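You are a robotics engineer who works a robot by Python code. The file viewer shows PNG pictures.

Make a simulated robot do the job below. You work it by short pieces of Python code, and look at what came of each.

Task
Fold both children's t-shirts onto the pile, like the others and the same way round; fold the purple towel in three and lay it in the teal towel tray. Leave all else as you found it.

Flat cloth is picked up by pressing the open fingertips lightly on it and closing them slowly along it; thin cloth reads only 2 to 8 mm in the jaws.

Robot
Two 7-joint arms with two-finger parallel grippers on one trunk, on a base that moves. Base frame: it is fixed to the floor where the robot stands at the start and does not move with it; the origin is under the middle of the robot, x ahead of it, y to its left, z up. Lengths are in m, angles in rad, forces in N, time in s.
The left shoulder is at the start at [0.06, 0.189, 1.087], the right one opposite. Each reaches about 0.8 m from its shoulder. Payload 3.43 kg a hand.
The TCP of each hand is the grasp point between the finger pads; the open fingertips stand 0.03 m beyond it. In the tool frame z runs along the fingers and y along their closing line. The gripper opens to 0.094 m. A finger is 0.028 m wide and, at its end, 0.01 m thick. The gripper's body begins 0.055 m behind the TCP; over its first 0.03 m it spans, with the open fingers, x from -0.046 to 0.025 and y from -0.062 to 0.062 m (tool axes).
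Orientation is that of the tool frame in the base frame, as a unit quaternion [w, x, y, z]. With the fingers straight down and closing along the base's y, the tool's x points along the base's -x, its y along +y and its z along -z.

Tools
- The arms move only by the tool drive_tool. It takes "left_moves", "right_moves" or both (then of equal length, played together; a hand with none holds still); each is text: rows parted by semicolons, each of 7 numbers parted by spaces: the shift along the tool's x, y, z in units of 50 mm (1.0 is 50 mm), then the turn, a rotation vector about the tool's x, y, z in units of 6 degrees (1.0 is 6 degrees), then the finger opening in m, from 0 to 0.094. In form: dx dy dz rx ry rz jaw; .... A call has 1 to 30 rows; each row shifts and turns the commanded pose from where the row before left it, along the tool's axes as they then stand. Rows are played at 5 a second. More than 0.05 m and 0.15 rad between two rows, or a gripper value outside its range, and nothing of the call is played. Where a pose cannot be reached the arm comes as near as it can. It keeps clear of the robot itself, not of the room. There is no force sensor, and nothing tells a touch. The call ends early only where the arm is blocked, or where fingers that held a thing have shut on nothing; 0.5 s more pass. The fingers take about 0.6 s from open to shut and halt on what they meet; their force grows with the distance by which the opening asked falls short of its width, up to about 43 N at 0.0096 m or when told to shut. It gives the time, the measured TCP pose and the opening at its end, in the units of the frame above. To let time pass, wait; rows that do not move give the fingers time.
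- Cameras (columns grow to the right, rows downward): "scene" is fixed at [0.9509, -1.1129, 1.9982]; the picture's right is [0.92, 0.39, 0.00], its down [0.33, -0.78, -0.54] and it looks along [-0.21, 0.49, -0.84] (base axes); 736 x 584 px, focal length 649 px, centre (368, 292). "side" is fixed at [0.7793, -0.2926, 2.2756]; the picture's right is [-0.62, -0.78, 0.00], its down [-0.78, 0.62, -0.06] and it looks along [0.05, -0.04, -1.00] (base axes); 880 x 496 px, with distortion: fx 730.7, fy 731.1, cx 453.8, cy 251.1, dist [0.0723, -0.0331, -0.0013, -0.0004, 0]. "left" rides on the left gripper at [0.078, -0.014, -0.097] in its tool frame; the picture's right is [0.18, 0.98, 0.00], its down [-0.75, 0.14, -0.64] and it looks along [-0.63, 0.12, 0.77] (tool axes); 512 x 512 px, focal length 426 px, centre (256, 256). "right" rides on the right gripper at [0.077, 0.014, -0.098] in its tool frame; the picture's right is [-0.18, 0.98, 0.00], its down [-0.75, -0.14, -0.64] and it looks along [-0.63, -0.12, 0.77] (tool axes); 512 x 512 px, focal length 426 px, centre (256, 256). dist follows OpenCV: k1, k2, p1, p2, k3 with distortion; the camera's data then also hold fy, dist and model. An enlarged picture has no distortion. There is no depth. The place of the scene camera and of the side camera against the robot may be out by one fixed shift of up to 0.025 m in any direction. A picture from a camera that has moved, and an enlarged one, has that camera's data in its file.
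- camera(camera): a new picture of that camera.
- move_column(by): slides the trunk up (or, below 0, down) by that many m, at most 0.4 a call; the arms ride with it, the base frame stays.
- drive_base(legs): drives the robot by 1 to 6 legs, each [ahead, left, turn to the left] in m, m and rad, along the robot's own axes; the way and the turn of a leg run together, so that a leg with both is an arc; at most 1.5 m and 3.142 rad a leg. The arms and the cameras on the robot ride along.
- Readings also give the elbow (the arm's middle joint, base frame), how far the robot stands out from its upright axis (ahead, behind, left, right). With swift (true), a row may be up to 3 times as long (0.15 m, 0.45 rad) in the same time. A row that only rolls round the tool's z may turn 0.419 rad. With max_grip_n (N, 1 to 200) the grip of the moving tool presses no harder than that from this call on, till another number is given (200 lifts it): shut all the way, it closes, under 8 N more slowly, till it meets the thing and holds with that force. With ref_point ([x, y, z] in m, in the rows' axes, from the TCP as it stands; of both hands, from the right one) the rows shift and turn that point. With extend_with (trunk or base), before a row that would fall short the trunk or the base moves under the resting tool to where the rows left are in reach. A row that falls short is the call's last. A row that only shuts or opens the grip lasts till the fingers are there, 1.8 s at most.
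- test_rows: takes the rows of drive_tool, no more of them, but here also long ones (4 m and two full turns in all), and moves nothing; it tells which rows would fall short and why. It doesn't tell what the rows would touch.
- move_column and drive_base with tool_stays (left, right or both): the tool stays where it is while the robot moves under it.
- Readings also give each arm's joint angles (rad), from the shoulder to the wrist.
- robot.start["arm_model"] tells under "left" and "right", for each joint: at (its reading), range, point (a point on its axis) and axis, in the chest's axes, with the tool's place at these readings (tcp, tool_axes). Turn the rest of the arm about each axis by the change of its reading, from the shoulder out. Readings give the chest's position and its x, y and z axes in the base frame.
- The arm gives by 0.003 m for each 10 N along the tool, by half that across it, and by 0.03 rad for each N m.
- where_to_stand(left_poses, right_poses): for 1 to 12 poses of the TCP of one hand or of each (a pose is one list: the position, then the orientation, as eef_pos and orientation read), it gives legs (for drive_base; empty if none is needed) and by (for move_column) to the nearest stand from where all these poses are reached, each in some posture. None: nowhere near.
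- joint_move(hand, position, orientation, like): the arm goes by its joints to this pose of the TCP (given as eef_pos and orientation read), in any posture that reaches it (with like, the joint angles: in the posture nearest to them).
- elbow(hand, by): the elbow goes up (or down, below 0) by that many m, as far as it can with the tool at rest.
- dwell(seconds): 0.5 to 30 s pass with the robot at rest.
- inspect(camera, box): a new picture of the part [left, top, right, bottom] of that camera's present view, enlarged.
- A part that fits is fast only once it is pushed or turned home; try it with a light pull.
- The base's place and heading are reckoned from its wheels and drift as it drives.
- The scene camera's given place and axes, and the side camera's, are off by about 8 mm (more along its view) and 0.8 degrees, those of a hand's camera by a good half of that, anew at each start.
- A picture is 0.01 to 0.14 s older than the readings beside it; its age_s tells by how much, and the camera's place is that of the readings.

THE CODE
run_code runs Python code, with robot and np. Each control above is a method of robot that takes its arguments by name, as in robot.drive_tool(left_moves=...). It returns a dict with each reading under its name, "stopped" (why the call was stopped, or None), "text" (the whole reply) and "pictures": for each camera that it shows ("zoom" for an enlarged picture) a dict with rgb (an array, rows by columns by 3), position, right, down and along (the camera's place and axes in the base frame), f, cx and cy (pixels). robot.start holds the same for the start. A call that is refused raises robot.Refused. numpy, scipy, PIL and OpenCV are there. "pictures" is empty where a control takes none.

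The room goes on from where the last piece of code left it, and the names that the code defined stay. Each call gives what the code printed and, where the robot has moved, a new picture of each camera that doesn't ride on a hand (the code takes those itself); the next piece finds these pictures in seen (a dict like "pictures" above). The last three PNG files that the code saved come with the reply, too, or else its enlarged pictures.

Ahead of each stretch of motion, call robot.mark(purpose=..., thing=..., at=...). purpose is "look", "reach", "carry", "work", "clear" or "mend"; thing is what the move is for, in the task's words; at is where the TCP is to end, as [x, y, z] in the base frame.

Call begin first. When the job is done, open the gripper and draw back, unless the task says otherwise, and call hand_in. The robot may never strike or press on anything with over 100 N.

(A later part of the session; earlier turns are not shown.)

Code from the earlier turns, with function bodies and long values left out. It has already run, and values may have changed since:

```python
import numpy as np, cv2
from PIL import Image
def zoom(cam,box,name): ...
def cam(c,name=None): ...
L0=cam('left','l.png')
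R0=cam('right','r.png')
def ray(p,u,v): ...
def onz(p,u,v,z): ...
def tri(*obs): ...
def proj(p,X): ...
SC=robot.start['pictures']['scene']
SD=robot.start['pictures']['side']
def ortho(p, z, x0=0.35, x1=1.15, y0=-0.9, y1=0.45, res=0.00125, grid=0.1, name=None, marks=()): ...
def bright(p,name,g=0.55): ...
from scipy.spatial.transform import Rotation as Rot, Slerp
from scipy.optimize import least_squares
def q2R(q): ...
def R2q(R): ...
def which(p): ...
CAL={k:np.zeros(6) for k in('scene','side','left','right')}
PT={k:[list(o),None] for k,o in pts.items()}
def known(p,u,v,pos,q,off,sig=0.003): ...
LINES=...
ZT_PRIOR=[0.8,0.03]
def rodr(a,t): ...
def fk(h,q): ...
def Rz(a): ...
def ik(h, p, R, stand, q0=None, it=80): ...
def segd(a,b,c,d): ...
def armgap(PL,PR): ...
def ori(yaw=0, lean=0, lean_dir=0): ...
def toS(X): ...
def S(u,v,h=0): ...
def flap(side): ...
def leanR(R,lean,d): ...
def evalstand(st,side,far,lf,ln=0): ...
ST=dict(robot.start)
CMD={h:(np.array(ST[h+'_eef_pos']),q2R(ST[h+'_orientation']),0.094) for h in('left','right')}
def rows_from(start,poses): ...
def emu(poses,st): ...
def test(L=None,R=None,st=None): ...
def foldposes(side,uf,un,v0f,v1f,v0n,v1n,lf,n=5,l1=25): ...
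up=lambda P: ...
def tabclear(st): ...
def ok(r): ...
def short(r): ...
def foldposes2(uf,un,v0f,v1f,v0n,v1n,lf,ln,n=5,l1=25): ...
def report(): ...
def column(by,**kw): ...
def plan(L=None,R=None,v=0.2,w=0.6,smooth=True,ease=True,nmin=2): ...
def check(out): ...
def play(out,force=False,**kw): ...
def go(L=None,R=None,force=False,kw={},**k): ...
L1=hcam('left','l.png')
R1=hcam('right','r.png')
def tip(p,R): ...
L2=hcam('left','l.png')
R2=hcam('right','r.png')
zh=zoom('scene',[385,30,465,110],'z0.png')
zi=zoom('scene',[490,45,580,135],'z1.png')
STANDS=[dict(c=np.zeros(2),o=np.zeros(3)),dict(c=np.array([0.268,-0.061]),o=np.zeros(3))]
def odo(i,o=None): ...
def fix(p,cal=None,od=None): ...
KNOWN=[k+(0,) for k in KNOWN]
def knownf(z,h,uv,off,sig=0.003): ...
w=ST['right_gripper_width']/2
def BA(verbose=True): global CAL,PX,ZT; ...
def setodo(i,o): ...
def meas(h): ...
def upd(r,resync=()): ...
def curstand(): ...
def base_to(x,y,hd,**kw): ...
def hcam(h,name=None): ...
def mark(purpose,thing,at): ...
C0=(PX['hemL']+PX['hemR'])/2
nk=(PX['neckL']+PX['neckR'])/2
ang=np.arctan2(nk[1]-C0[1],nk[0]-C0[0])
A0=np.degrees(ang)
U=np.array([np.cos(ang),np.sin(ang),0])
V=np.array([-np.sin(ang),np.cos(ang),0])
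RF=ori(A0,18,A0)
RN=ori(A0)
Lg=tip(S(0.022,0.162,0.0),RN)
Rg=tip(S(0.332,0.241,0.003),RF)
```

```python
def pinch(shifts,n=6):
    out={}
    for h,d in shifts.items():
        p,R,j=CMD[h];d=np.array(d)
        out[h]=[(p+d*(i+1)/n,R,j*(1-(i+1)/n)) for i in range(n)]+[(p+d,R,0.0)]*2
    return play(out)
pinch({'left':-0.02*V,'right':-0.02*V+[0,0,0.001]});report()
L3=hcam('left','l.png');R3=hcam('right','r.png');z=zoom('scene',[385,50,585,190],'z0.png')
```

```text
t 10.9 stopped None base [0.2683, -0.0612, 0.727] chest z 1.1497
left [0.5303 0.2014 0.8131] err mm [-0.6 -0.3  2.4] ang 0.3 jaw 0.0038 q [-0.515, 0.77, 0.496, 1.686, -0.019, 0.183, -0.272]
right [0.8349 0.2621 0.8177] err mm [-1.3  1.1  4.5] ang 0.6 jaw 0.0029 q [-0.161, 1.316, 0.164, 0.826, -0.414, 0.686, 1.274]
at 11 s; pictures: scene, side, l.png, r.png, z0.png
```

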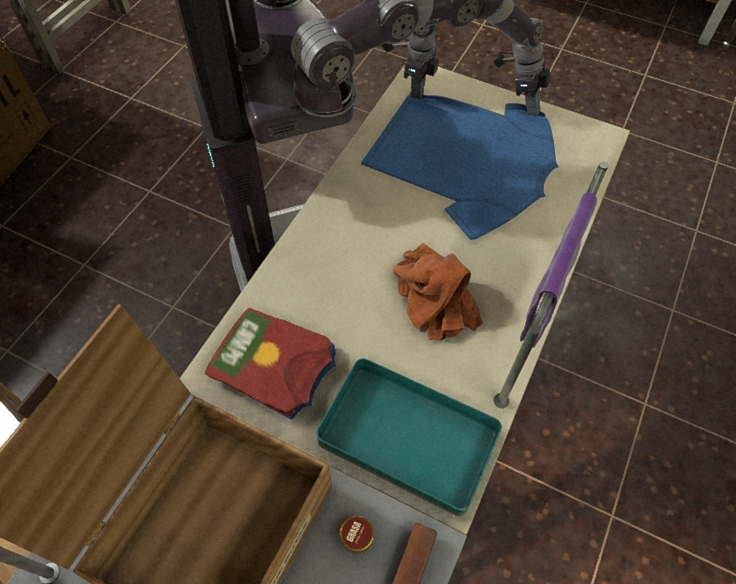

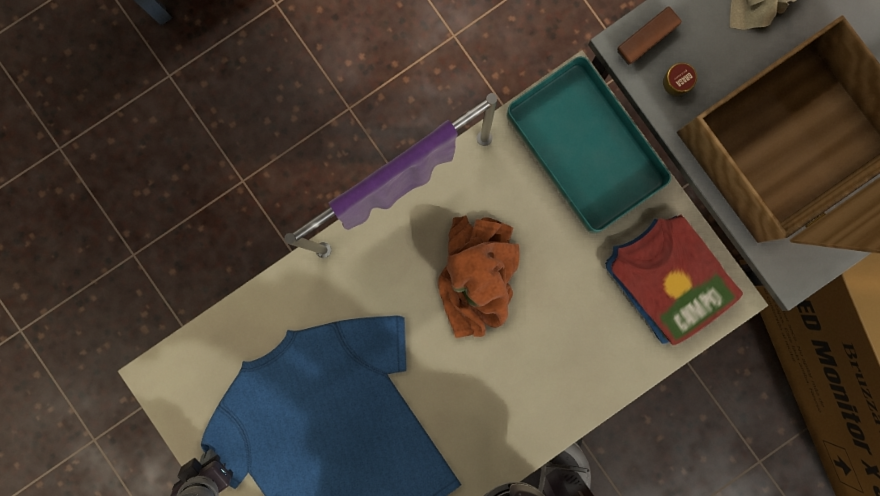

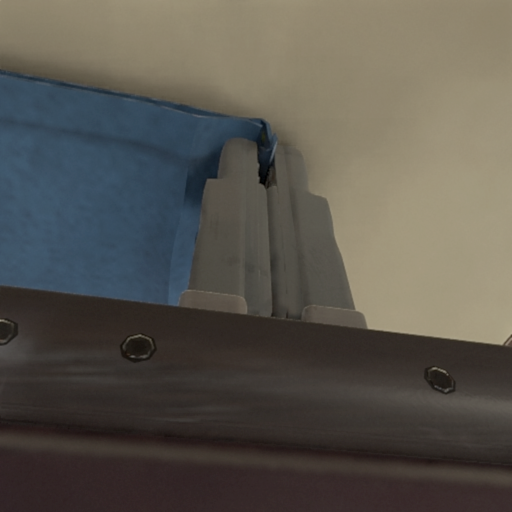

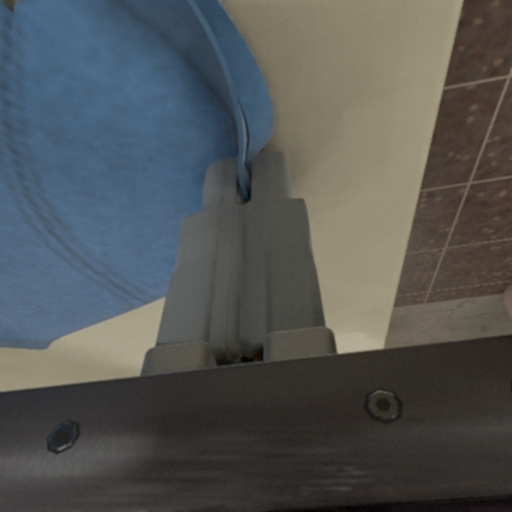

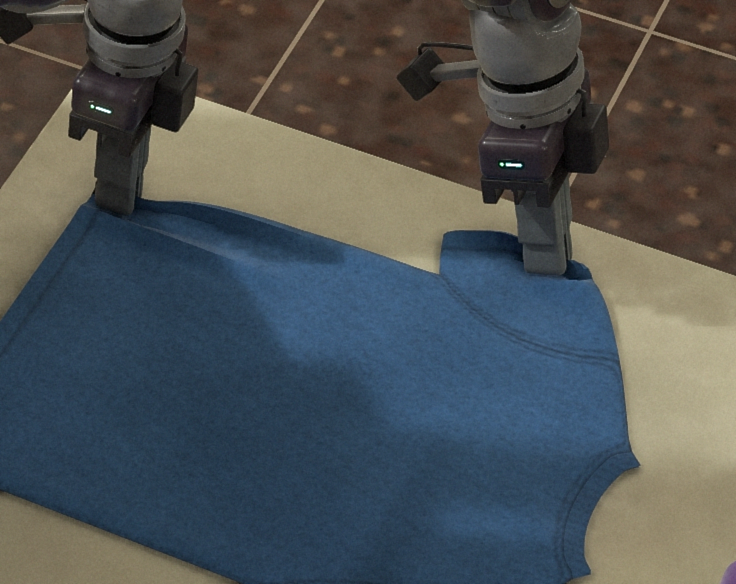

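```python
def refine_corner(p,X,name=None): pass
def views(z=None,name='o.png',x0=0.4,x1=1.05,y0=-0.35,y1=0.38,res=0.001,marks=(),cams=('side','scene'),grid=0.05):
    z=ZT+0.003 if z is None else z;ims=[];P={}
    for c in cams:
        base=fix(SD if c=='side' else SC);uv=proj(base,np.array([[x,y,z] for x in(x0,x1) for y in(y0,y1)]));H,W=base['rgb'].shape[:2]
        box=[int(max(0,uv[:,0].min())),int(max(0,uv[:,1].min())),int(min(W,uv[:,0].max())),int(min(H,uv[:,1].max()))]
        p=robot.inspect(camera=c,box=box)['pictures']['zoom'];P[c]=fix(p)
        ims.append(ortho(P[c],z,x0,x1,y0,y1,res,grid,marks=marks))
    Image.fromarray(np.hstack(ims)).save(name);return P
P=views(marks=[PX[k] for k in list(PX)[:11]])
for h in CMD: print(h,toS(meas(h)[0]+0.03*meas(h)[1][:,2]))
```

```text
left [0.0215 0.1418]
right [0.3308 0.2222]
at 11 s; pictures: o.png
```

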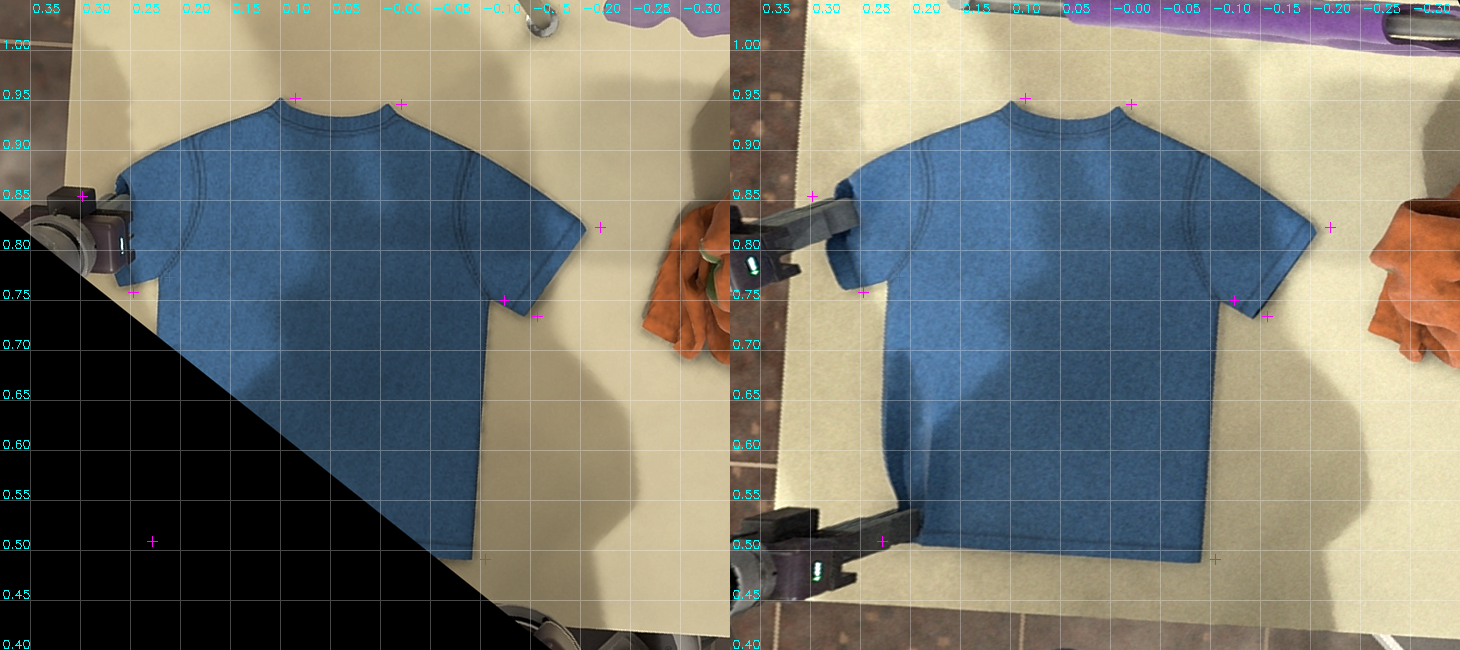

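```python
C0=C0+0.0135*V-0.001*U
def arcpath(u,vh,R0,l1,ld,jaw=0.0,fr=None):
    n=len(vh);fr=fr if fr is not None else [(i+1)/n for i in range(n)];out=[]
    for (v,h),f in zip(vh,fr):
        R=leanR(R0,l1*f,ld);out.append((tip(S(u,v,h),R),R,jaw))
    return out
for l1 in(35,30,25):
    Lp=arcpath(0.023,[(0.119,0.027),(0.088,0.040),(0.062,0.034),(0.046,0.020)],RN,l1,A0+90)
    Rp=arcpath(0.333,[(0.176,0.077),(0.088,0.112),(0.006,0.078),(-0.030,0.024)],RF,l1,A0+90)
    o=plan(Lp,Rp,v=0.11,w=0.4);r=check(o);print(l1,short(r),len(o['left']))
    if ok(r):break
mark('work','blue t-shirt',Rp[-1][0])
if ok(r): play(o)
report();P=views();L3=hcam('left','l.png');z=zoom('scene',[350,60,580,250],'z0.png')
```

```text
35 OK 17
t 15.4 stopped None base [0.2682, -0.0612, 0.727] chest z 1.1494
left [0.5238 0.1014 0.8267] err mm [-0.6 -0.9  1.4] ang 0.3 jaw 0.0036 q [-1.126, 0.634, 0.918, 1.314, -0.944, 0.742, 1.182]
right [0.8189 0.0075 0.83  ] err mm [-0.8 -0.2  1.9] ang 0.2 jaw 0.0029 q [0.552, 0.209, 1.677, 0.829, 1.745, 0.471, -1.285]
at 15 s; pictures: scene, side, o.png, l.png, z0.png
```

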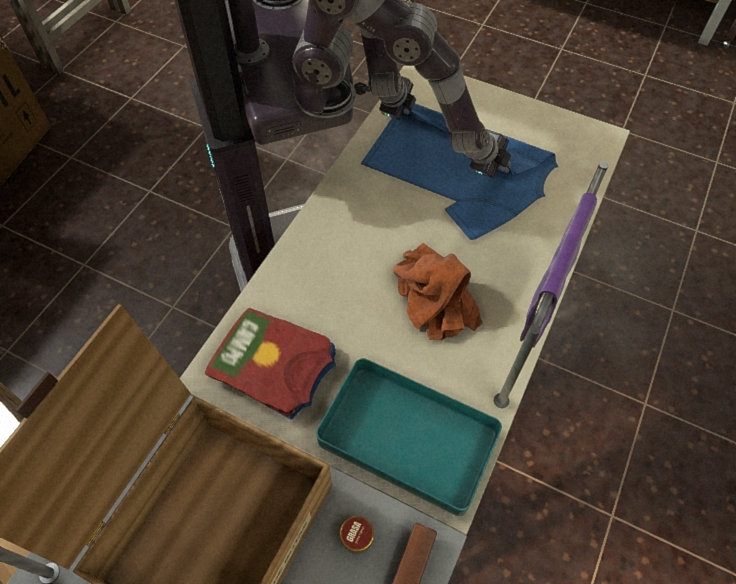

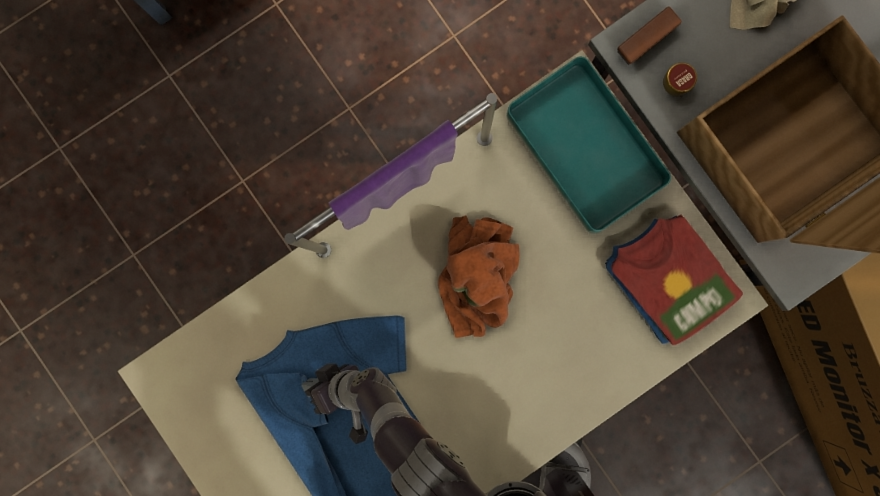

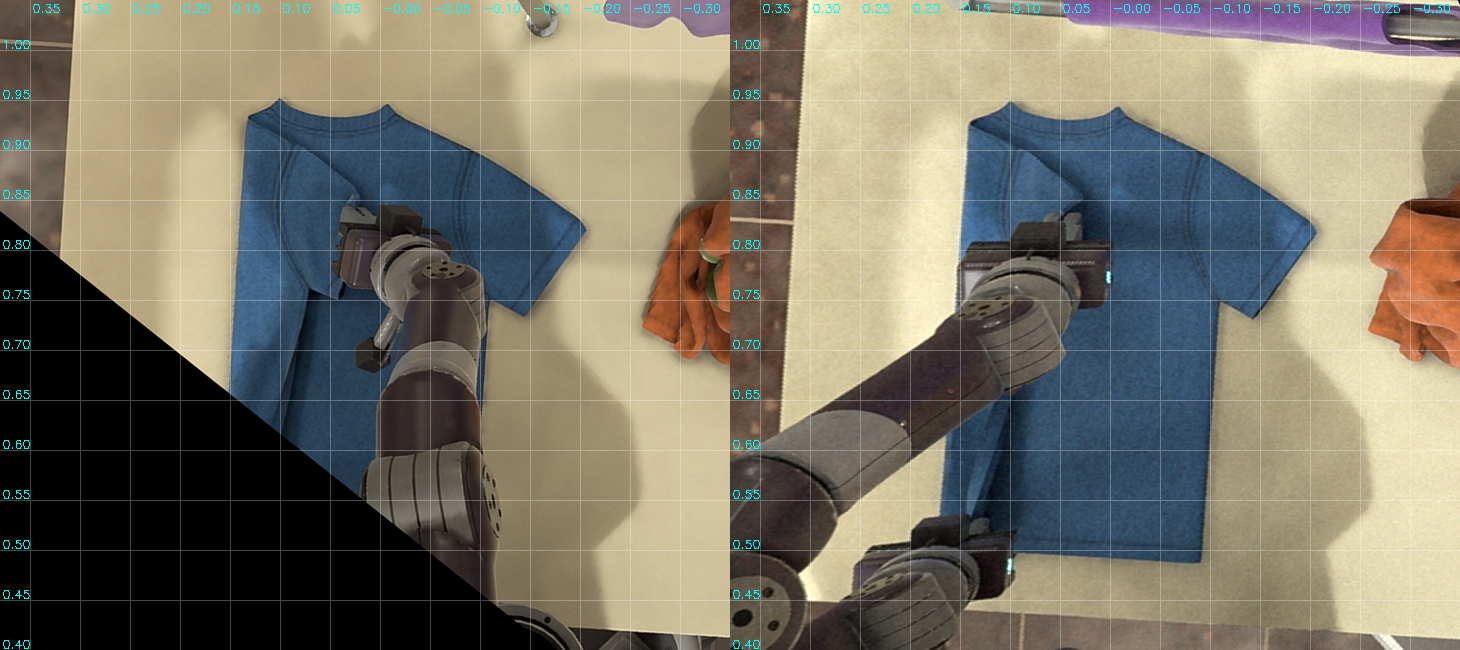

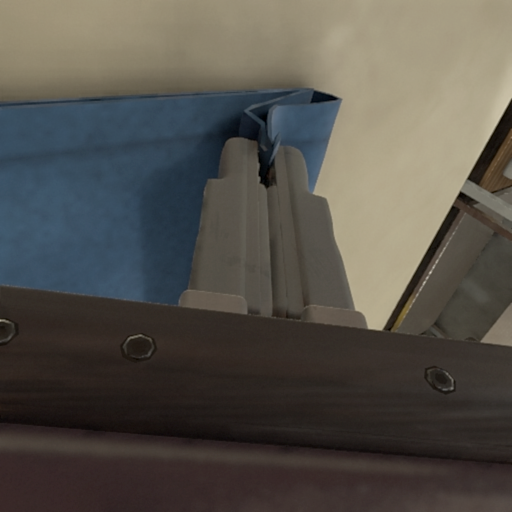

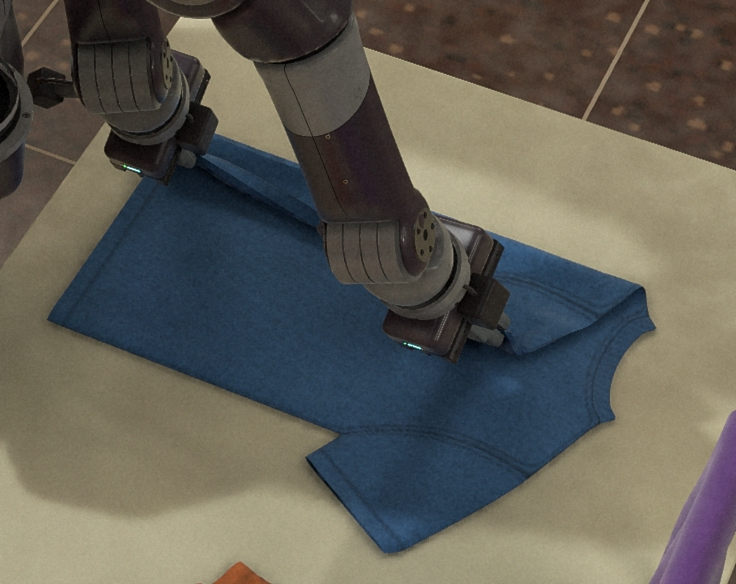

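```python
def rel(h,d,jaw=None,R=None):
    p,R0_,j=CMD[h];return (p+np.array(d),R0_ if R is None else R,j if jaw is None else jaw)
Z=np.array([0,0,1.])
RF2=ori(A0,15,A0);RN2=ori(A0,-5,A0)
Lp=[rel('left',-0.003*V+0.002*Z,0.024),rel('left',-0.022*V+0.006*Z,0.028),rel('left',-0.035*V+0.04*Z,0.04),(tip(S(0.028,0.078,0.07),RN2),RN2,0.054)]
Rp=[rel('right',-0.003*V,0.024),rel('right',-0.028*V+0.002*Z,0.028),rel('right',-0.04*V+0.04*Z,0.04),(tip(S(0.402,0.078,0.07),RF2),RF2,0.054)]
mark('clear','blue t-shirt',Rp[-1][0])
go(Lp,Rp,v=[0.01,0.07,0.12,0.18]);report()
P=views();L3=hcam('left','l.png');R3=hcam('right','r.png')
```

```text
NOT PLAYED: left hand would fall short: row 6 (row 6: the arm would meet the robot's body; short by 0.019 m and 0.0 rad; another posture of the arm reaches the last pose; with extend_with the robot looks for a place from which the rows are in reach)
t 15.4 stopped None base [0.2682, -0.0612, 0.727] chest z 1.1494
left [0.5238 0.1014 0.8267] err mm [-0.6 -0.9  1.4] ang 0.3 jaw 0.0036 q [-1.126, 0.634, 0.918, 1.314, -0.944, 0.742, 1.182]
right [0.8189 0.0075 0.83  ] err mm [-0.8 -0.2  1.9] ang 0.2 jaw 0.0029 q [0.552, 0.209, 1.677, 0.829, 1.745, 0.471, -1.285]
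at 15 s; pictures: scene, side, o.png, l.png, r.png
```

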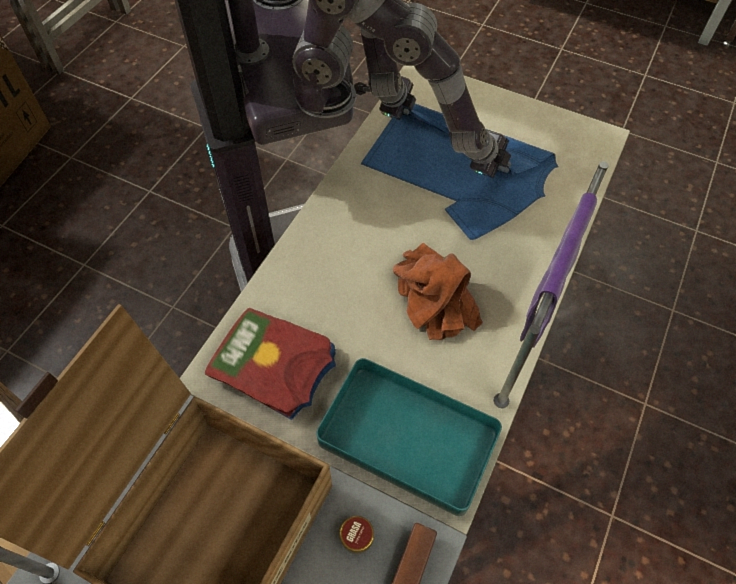

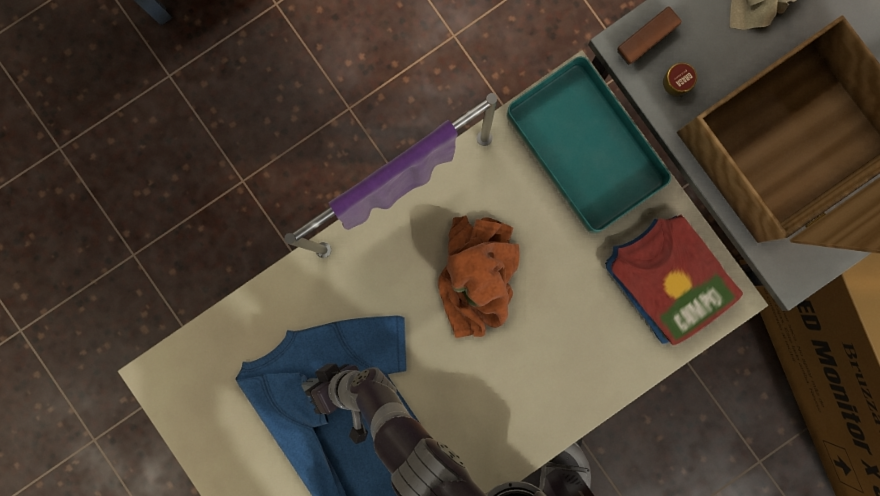

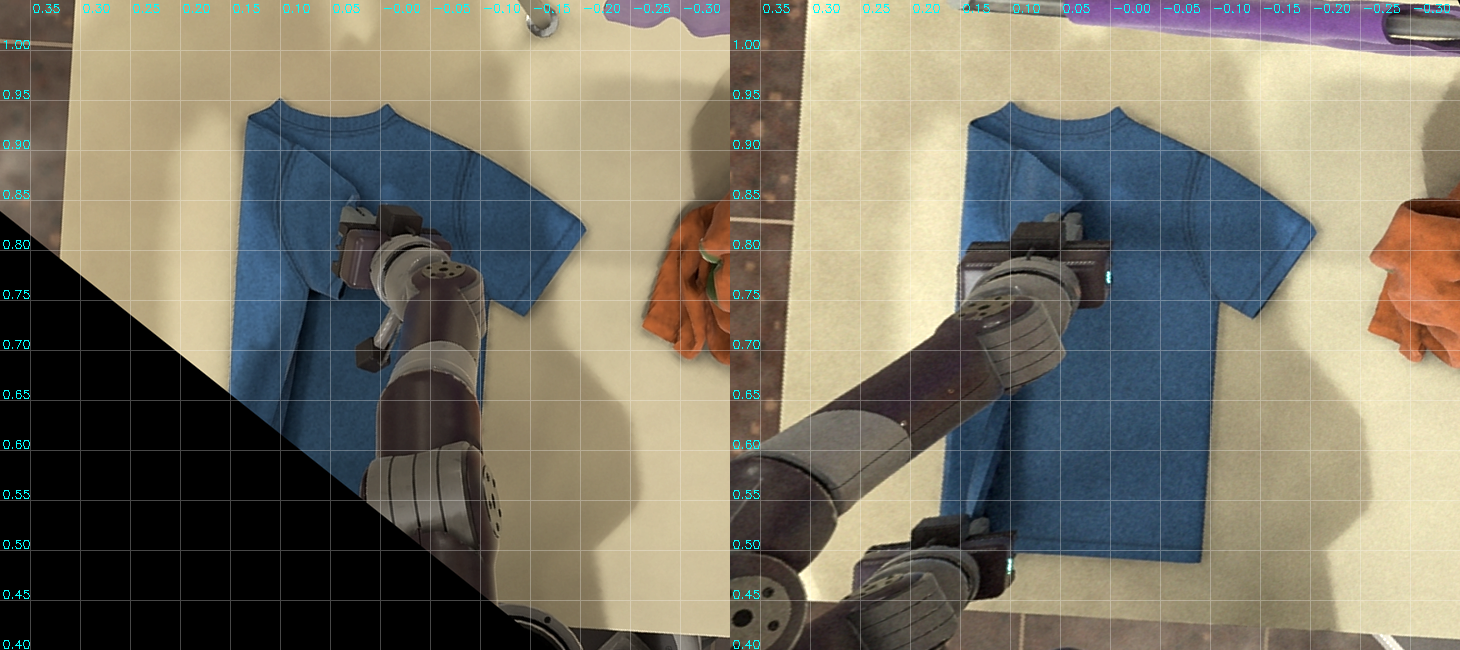

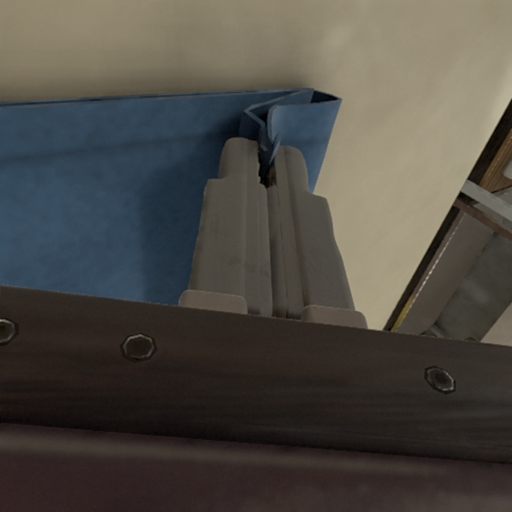

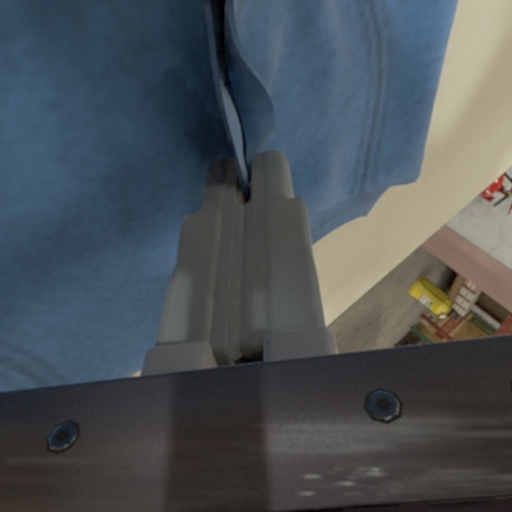

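```python
def tp(u,v,h,R,j): return (tip(S(u,v,h),R),R,j)
Lp=[tp(0.023,0.043,0.021,leanR(RN,33,A0+90),0.024),tp(0.023,0.024,0.023,leanR(RN,25,A0+90),0.028),tp(0.025,0.022,0.06,leanR(RN2,14,A0+90),0.04),tp(0.028,0.078,0.075,RN2,0.054)]
o=plan(Lp,Rp,v=[0.01,0.07,0.12,0.18])
if play(o): report();P=views();L3=hcam('left','l.png');R3=hcam('right','r.png')
```

```text
t 19.6 stopped None base [0.2682, -0.0612, 0.729] chest z 1.1488
left [0.5347 0.15   0.8867] err mm [-0.6 -0.9  1.1] ang 0.1 jaw 0.0538 q [-0.663, 0.482, 0.646, 1.607, -0.026, 0.492, -0.124]
right [0.8973 0.1279 0.8813] err mm [-0.8  0.7  1.6] ang 0.2 jaw 0.054 q [0.124, 1.171, -0.166, 1.44, -0.333, 0.515, 0.962]
at 20 s; pictures: scene, side, o.png, l.png, r.png
```

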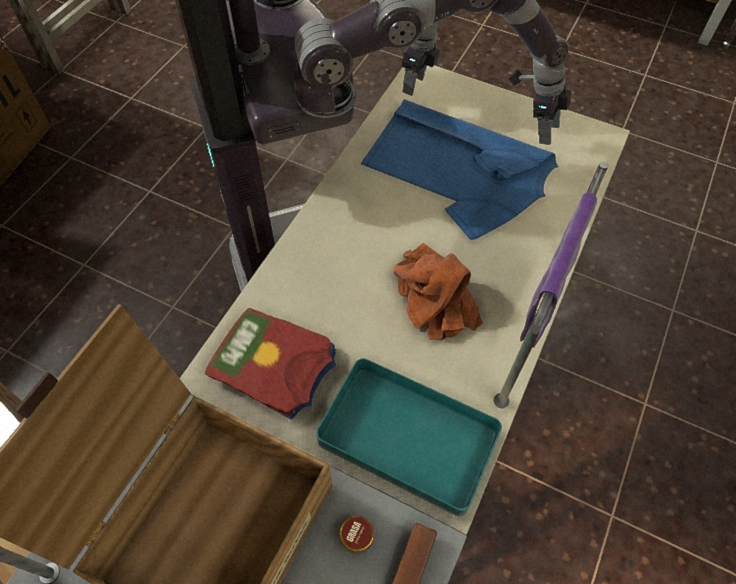

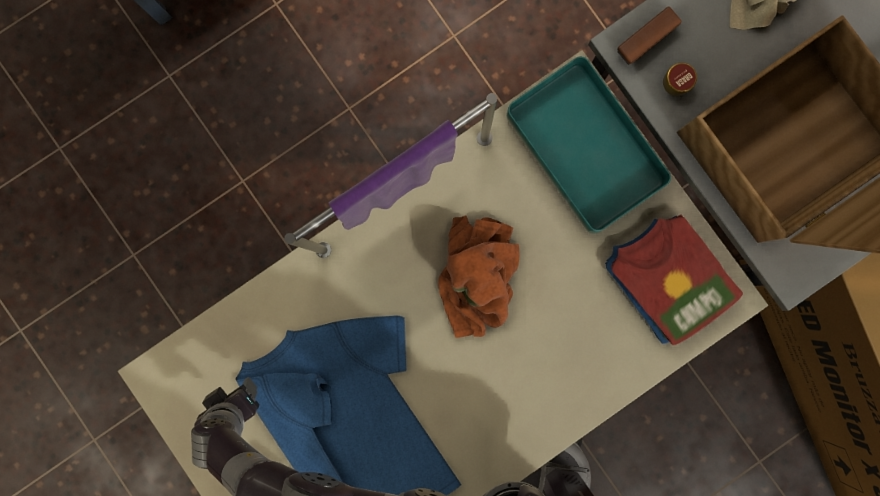

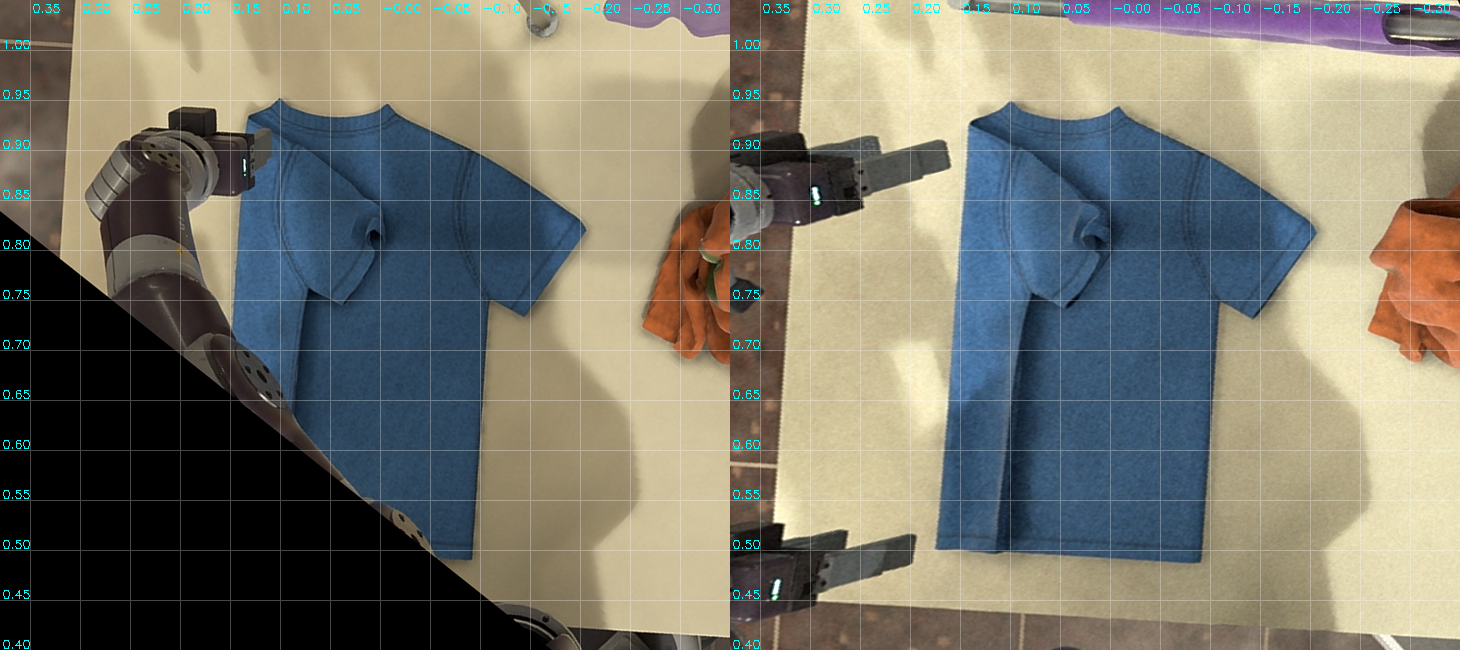

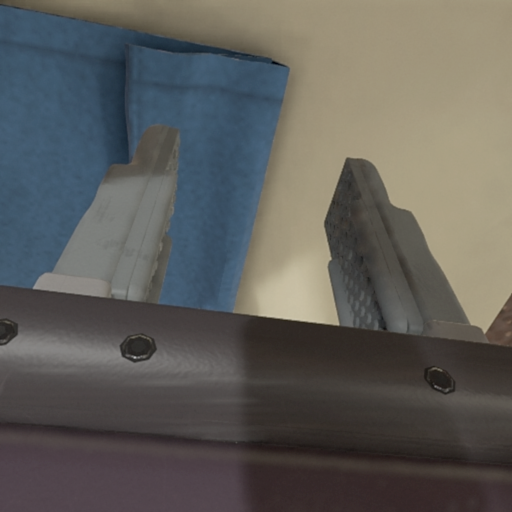

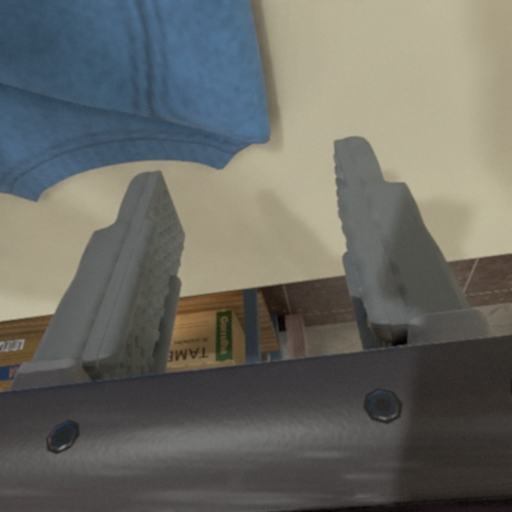

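```python
for uv in[(289,67),(235,310),(128,44),(5,8)]:print('L',toS(onz(fix(L3),*uv,ZT+0.006)))
for uv in[(268,141),(250,2),(222,168),(37,200)]:print('R',toS(onz(fix(R3),*uv,ZT+0.006)))
z=zoom('scene',[460,130,570,210],'z0.png');bright(z,'z0.png',0.7);z=zoom('side',[270,350,370,440],'z1.png');bright(z,'z1.png',0.7)
```

```text
L [-0.0005  0.09  ]
L [0.1483 0.0883]
L [0.0028 0.0191]
L [-0.002 -0.031]
R [0.4338 0.0804]
R [0.3688 0.0841]
R [0.446 0.054]
R [ 0.4458 -0.0512]
at 20 s; pictures: z0.png, z1.png
```

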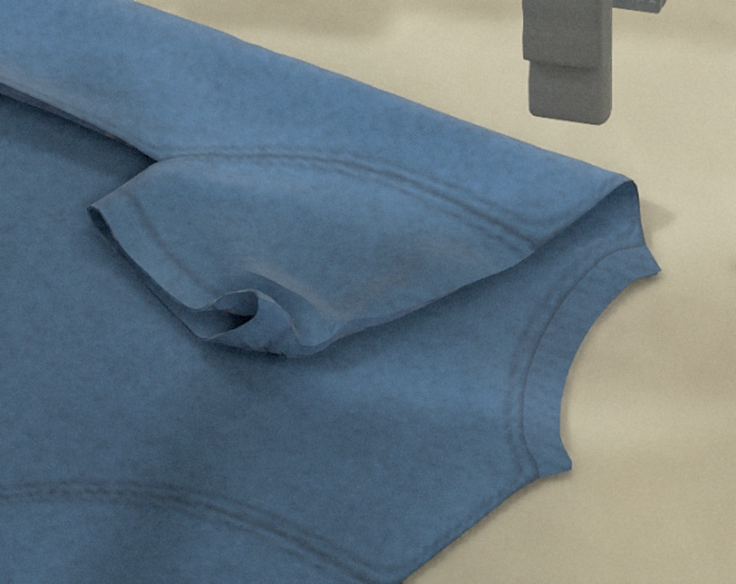

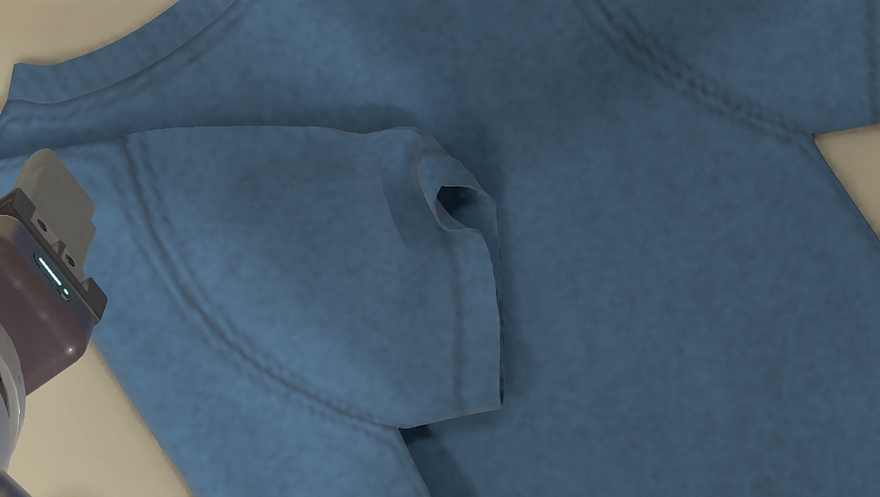

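```python
def pinch(shifts,n=6,final=0.0):
    out={}
    for h,d in shifts.items():
        p,R,j=CMD[h];d=np.array(d)
        out[h]=[(p+d*min(1,(i+1)/n),R,j+(final-j)*min(1,i/n)) for i in range(n+2)]
    return play(out)
Lg=tp(0.028,0.083,0.001,RN2,0.05);Rg=tp(0.397,0.077,0.005,RF2,0.05)
mark('reach','blue t-shirt',Rg[0])
go([(Lg[0]+0.018*Z,*Lg[1:]),Lg],[(Rg[0]+0.018*Z,*Rg[1:]),Rg],v=[0.12,0.045]);report()
pinch({'left':-0.023*V,'right':-0.023*V});report()
P=views();L3=hcam('left','l.png');R3=hcam('right','r.png')
```

```text
t 21.2 stopped None base [0.2682, -0.0612, 0.727] chest z 1.1492
left [0.5351 0.1551 0.8154] err mm [-0.4 -0.8  3.8] ang 0.3 jaw 0.0509 q [-0.648, 0.682, 0.689, 1.482, -0.028, 0.37, -0.138]
right [0.8923 0.1269 0.8189] err mm [-0.7  0.4  4.2] ang 0.2 jaw 0.0509 q [0.12, 1.3, -0.122, 1.354, -0.396, 0.433, 1.035]
t 23.2 stopped None base [0.2683, -0.0612, 0.727] chest z 1.149
left [0.5342 0.1323 0.8155] err mm [ 0.2 -0.6  3.9] ang 0.5 jaw 0.0029 q [-0.71, 0.672, 0.698, 1.494, -0.024, 0.354, -0.073]
right [0.8906 0.105  0.8187] err mm [-0.9  1.4  4. ] ang 0.3 jaw 0.0036 q [0.155, 1.253, -0.093, 1.431, -0.445, 0.367, 1.054]
at 23 s; pictures: scene, side, o.png, l.png, r.png
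```

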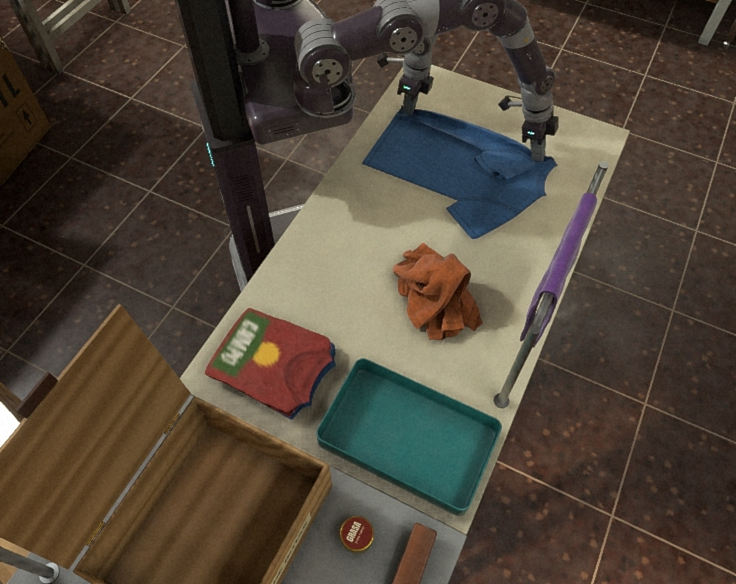

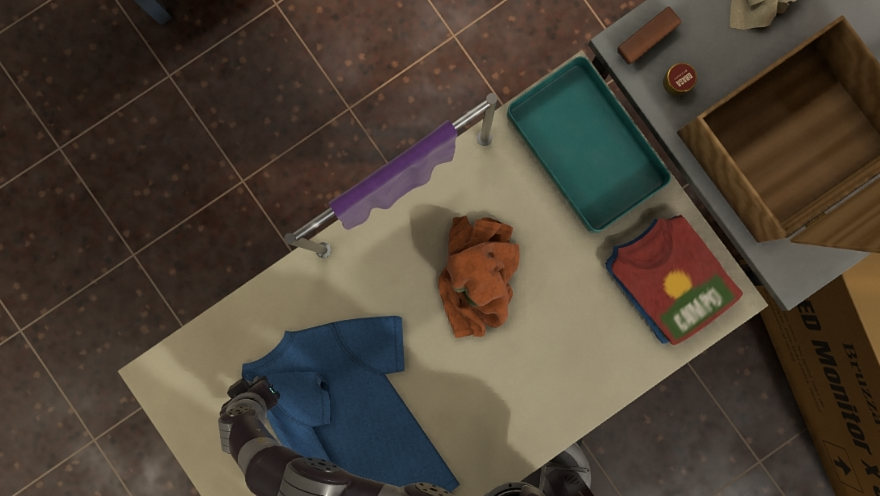

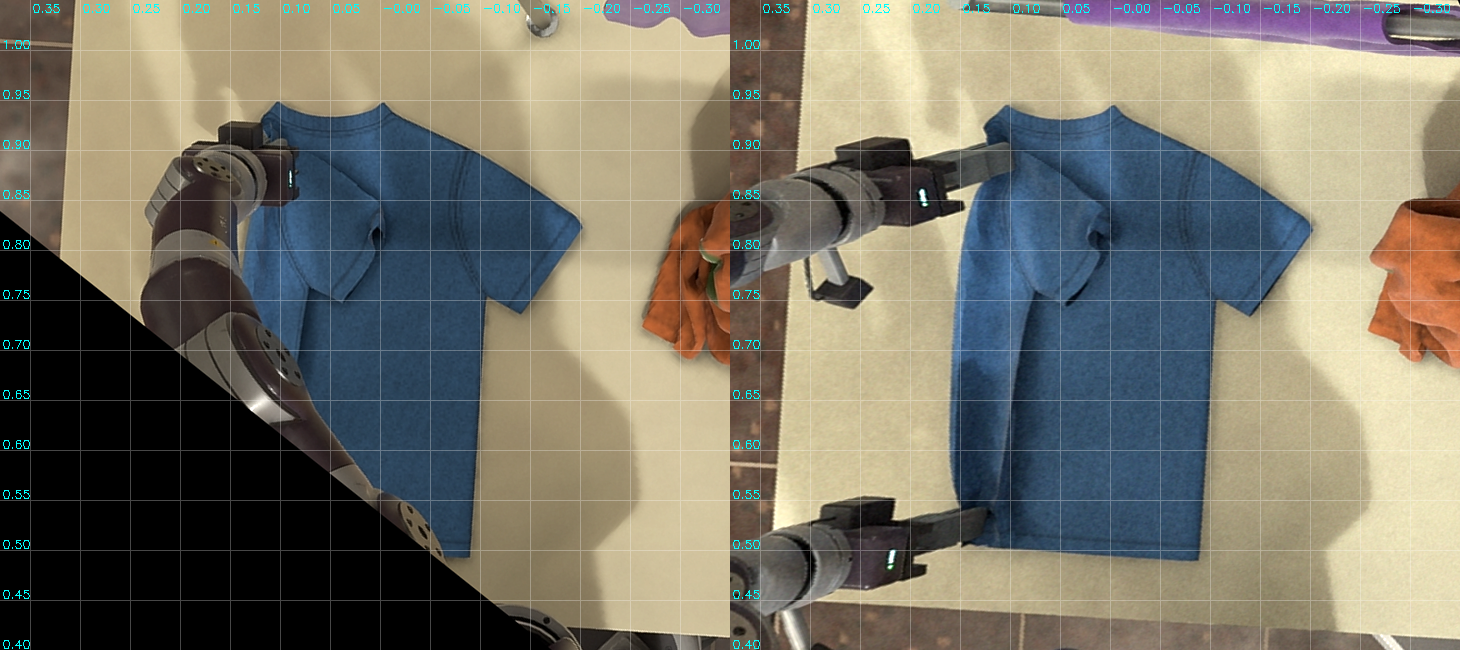

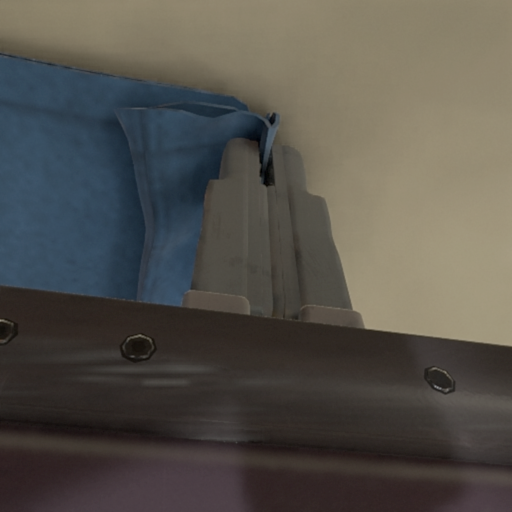

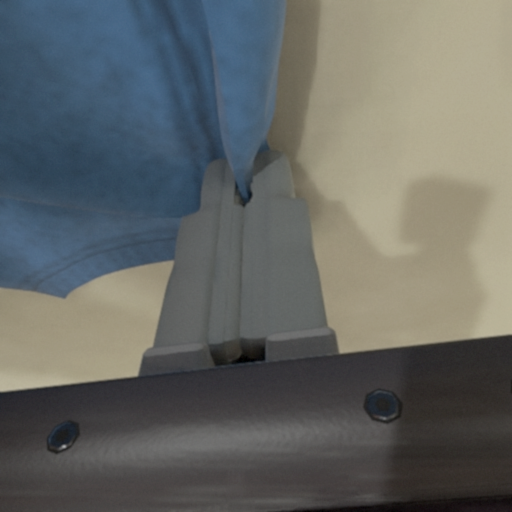

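```python
C0=C0+0.003*V
RN3=ori(A0,-12,A0)
def lv(R,a):return leanR(R,a,A0+90)
B=0.2
L1p=[tp(0.027,0.045,0.048,lv(RN2,3),0),tp(0.026,0.012,0.092,lv(RN3,12),0)]
R1p=[tp(0.398,0.040,0.048,lv(RF2,3),0),tp(0.398,0.007,0.092,lv(RF2,12),0)]
for l in(32,28,24,20):
    L2p=[tp(0.026,-0.198+B,0.045,lv(RN3,l-4),0),tp(0.026,-0.229+B,0.022,lv(RN3,l),0),tp(0.026,-0.25+B,0.024,lv(RN3,l-8),0.028),tp(0.026,-0.25+B,0.06,lv(RN3,8),0.04)]
    R2p=[tp(0.398,-0.193+B,0.045,lv(RF2,l-4),0),tp(0.398,-0.224+B,0.024,lv(RF2,l),0),tp(0.398,-0.25+B,0.026,lv(RF2,l),0.028),tp(0.398,-0.26+B,0.06,lv(RF2,l),0.04)]
    print(l,short(check(plan(L1p+L2p,R1p+R2p,v=0.11))))
```

```text
32 l 12, 13, 14 the arm would meet the robot's body; short by 0.01 m and 0.1
28 l 11, 12, 13 the arm would meet the robot's body; short by 0.003 m and 0.
24 l 12, 13 the arm would meet the robot's body; short by 0.021 m and 0.
20 l 12, 13 the arm would meet the robot's body; short by 0.021 m and 0.
at 23 s; pictures: scene, side
```

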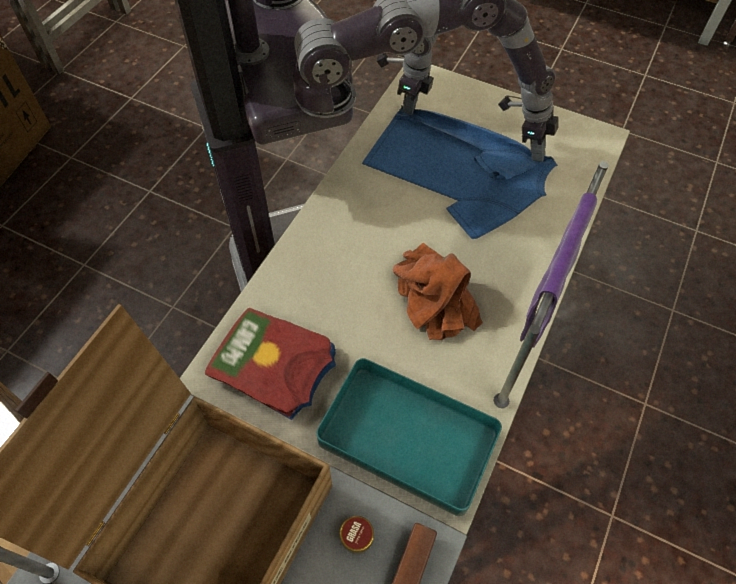

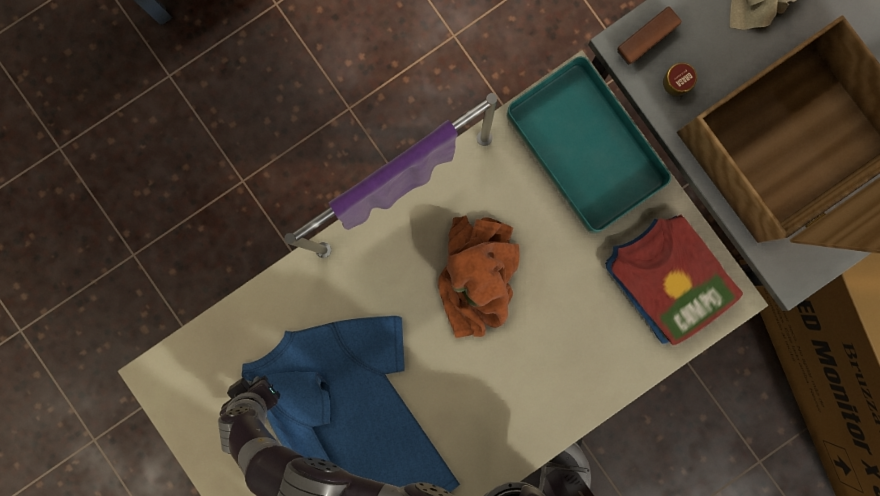

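```python
B=0.225
L1p=[tp(0.027,0.047,0.045,lv(RN2,3),0),tp(0.026,0.024,0.082,lv(RN3,12),0)]
R1p=[tp(0.398,0.042,0.045,lv(RF2,3),0),tp(0.398,0.020,0.082,lv(RF2,12),0)]
for l in(32,28,24):
    L2p=[tp(0.026,-0.205+B,0.042,lv(RN3,l-4),0),tp(0.026,-0.229+B,0.022,lv(RN3,l),0),tp(0.026,-0.248+B,0.024,lv(RN3,l-8),0.028),tp(0.026,-0.248+B,0.06,lv(RN3,8),0.04)]
    R2p=[tp(0.398,-0.201+B,0.042,lv(RF2,l-4),0),tp(0.398,-0.224+B,0.024,lv(RF2,l),0),tp(0.398,-0.25+B,0.026,lv(RF2,l),0.028),tp(0.398,-0.26+B,0.06,lv(RF2,l),0.04)]
    r=check(plan(L1p+L2p,R1p+R2p,v=0.11));print(l,short(r))
    if ok(r):break
if ok(r):
    mark('work','blue t-shirt',S(0.398,-0.224,0.05))
    go(L1p,R1p,v=0.1);report()
    L3=hcam('left','l.png');z=zoom('scene',[350,60,580,250],'z0.png')
```

```text
32 OK
t 25.5 stopped None base [0.2683, -0.0612, 0.727] chest z 1.149
left [0.5318 0.0934 0.8921] err mm [-1.4 -0.3  0.7] ang 0.3 jaw 0.0026 q [-0.918, 0.55, 0.611, 1.515, -0.271, 0.716, 0.358]
right [0.8893 0.0666 0.8923] err mm [-0.8  0.   1.3] ang 0.2 jaw 0.0036 q [0.3, 0.97, -0.056, 1.726, 0.297, 0.178, 0.253]
at 26 s; pictures: scene, side, l.png, z0.png
```

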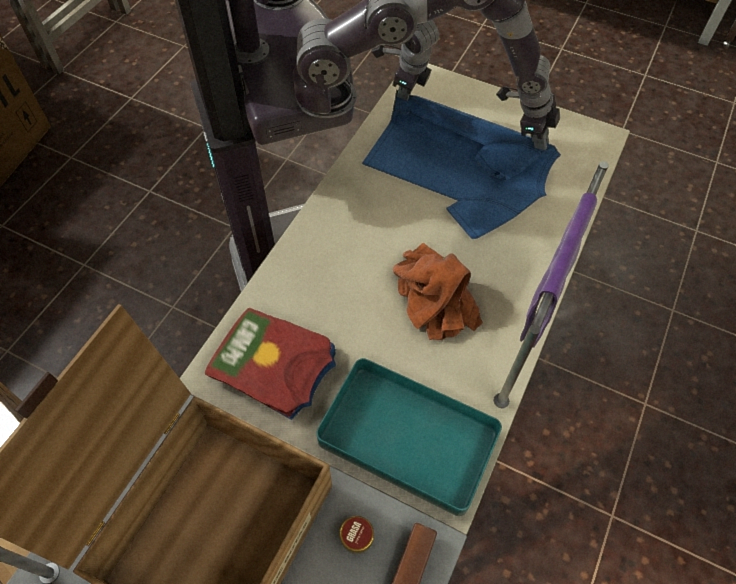

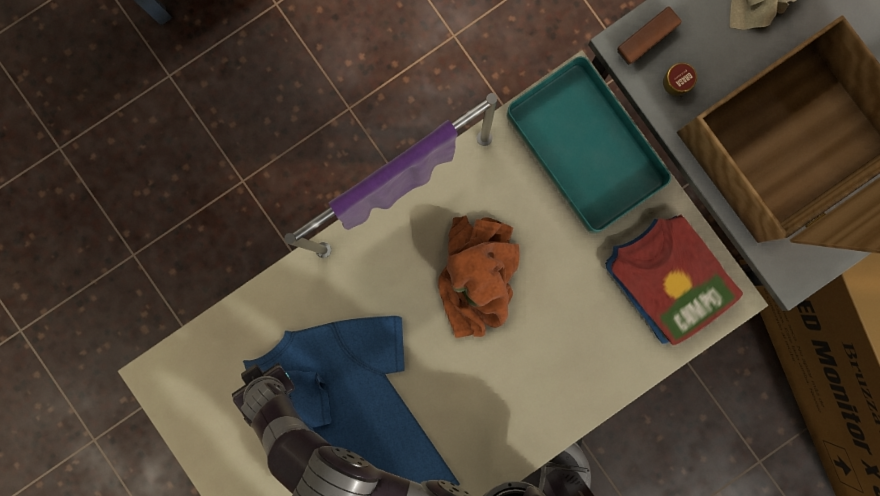

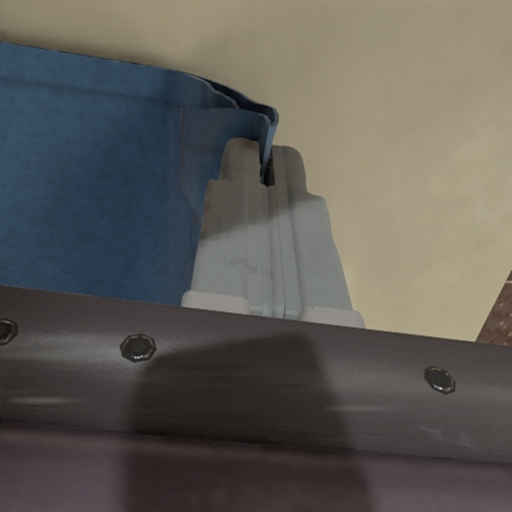

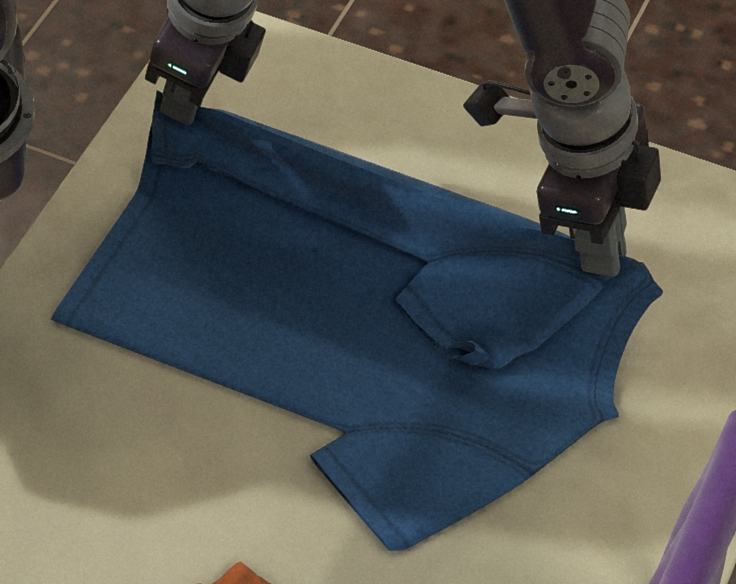

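```python
c=curstand();ST1=c
r=base_to(c[0]-0.112*V[0],c[1]-0.112*V[1],np.degrees(c[2]));report()
for h in CMD: print(h,toS(meas(h)[0]+0.03*meas(h)[1][:,2]))
L3=hcam('left','l.png');R3=hcam('right','r.png');z=zoom('scene',[350,60,580,250],'z0.png')
```

```text
t 27.4 stopped None base [0.2591, -0.1746, 0.729] chest z 1.1488
left [ 0.5247 -0.0212  0.8926] err mm [0. 0. 0.] ang 0.0 jaw 0.0026 q [-0.92, 0.552, 0.611, 1.515, -0.274, 0.717, 0.365]
right [ 0.8823 -0.0484  0.892 ] err mm [0. 0. 0.] ang 0.0 jaw 0.0036 q [0.298, 0.97, -0.056, 1.724, 0.295, 0.178, 0.255]
left [ 0.0251 -0.0913]
right [ 0.3976 -0.0952]
at 28 s; pictures: scene, side, l.png, r.png, z0.png
```

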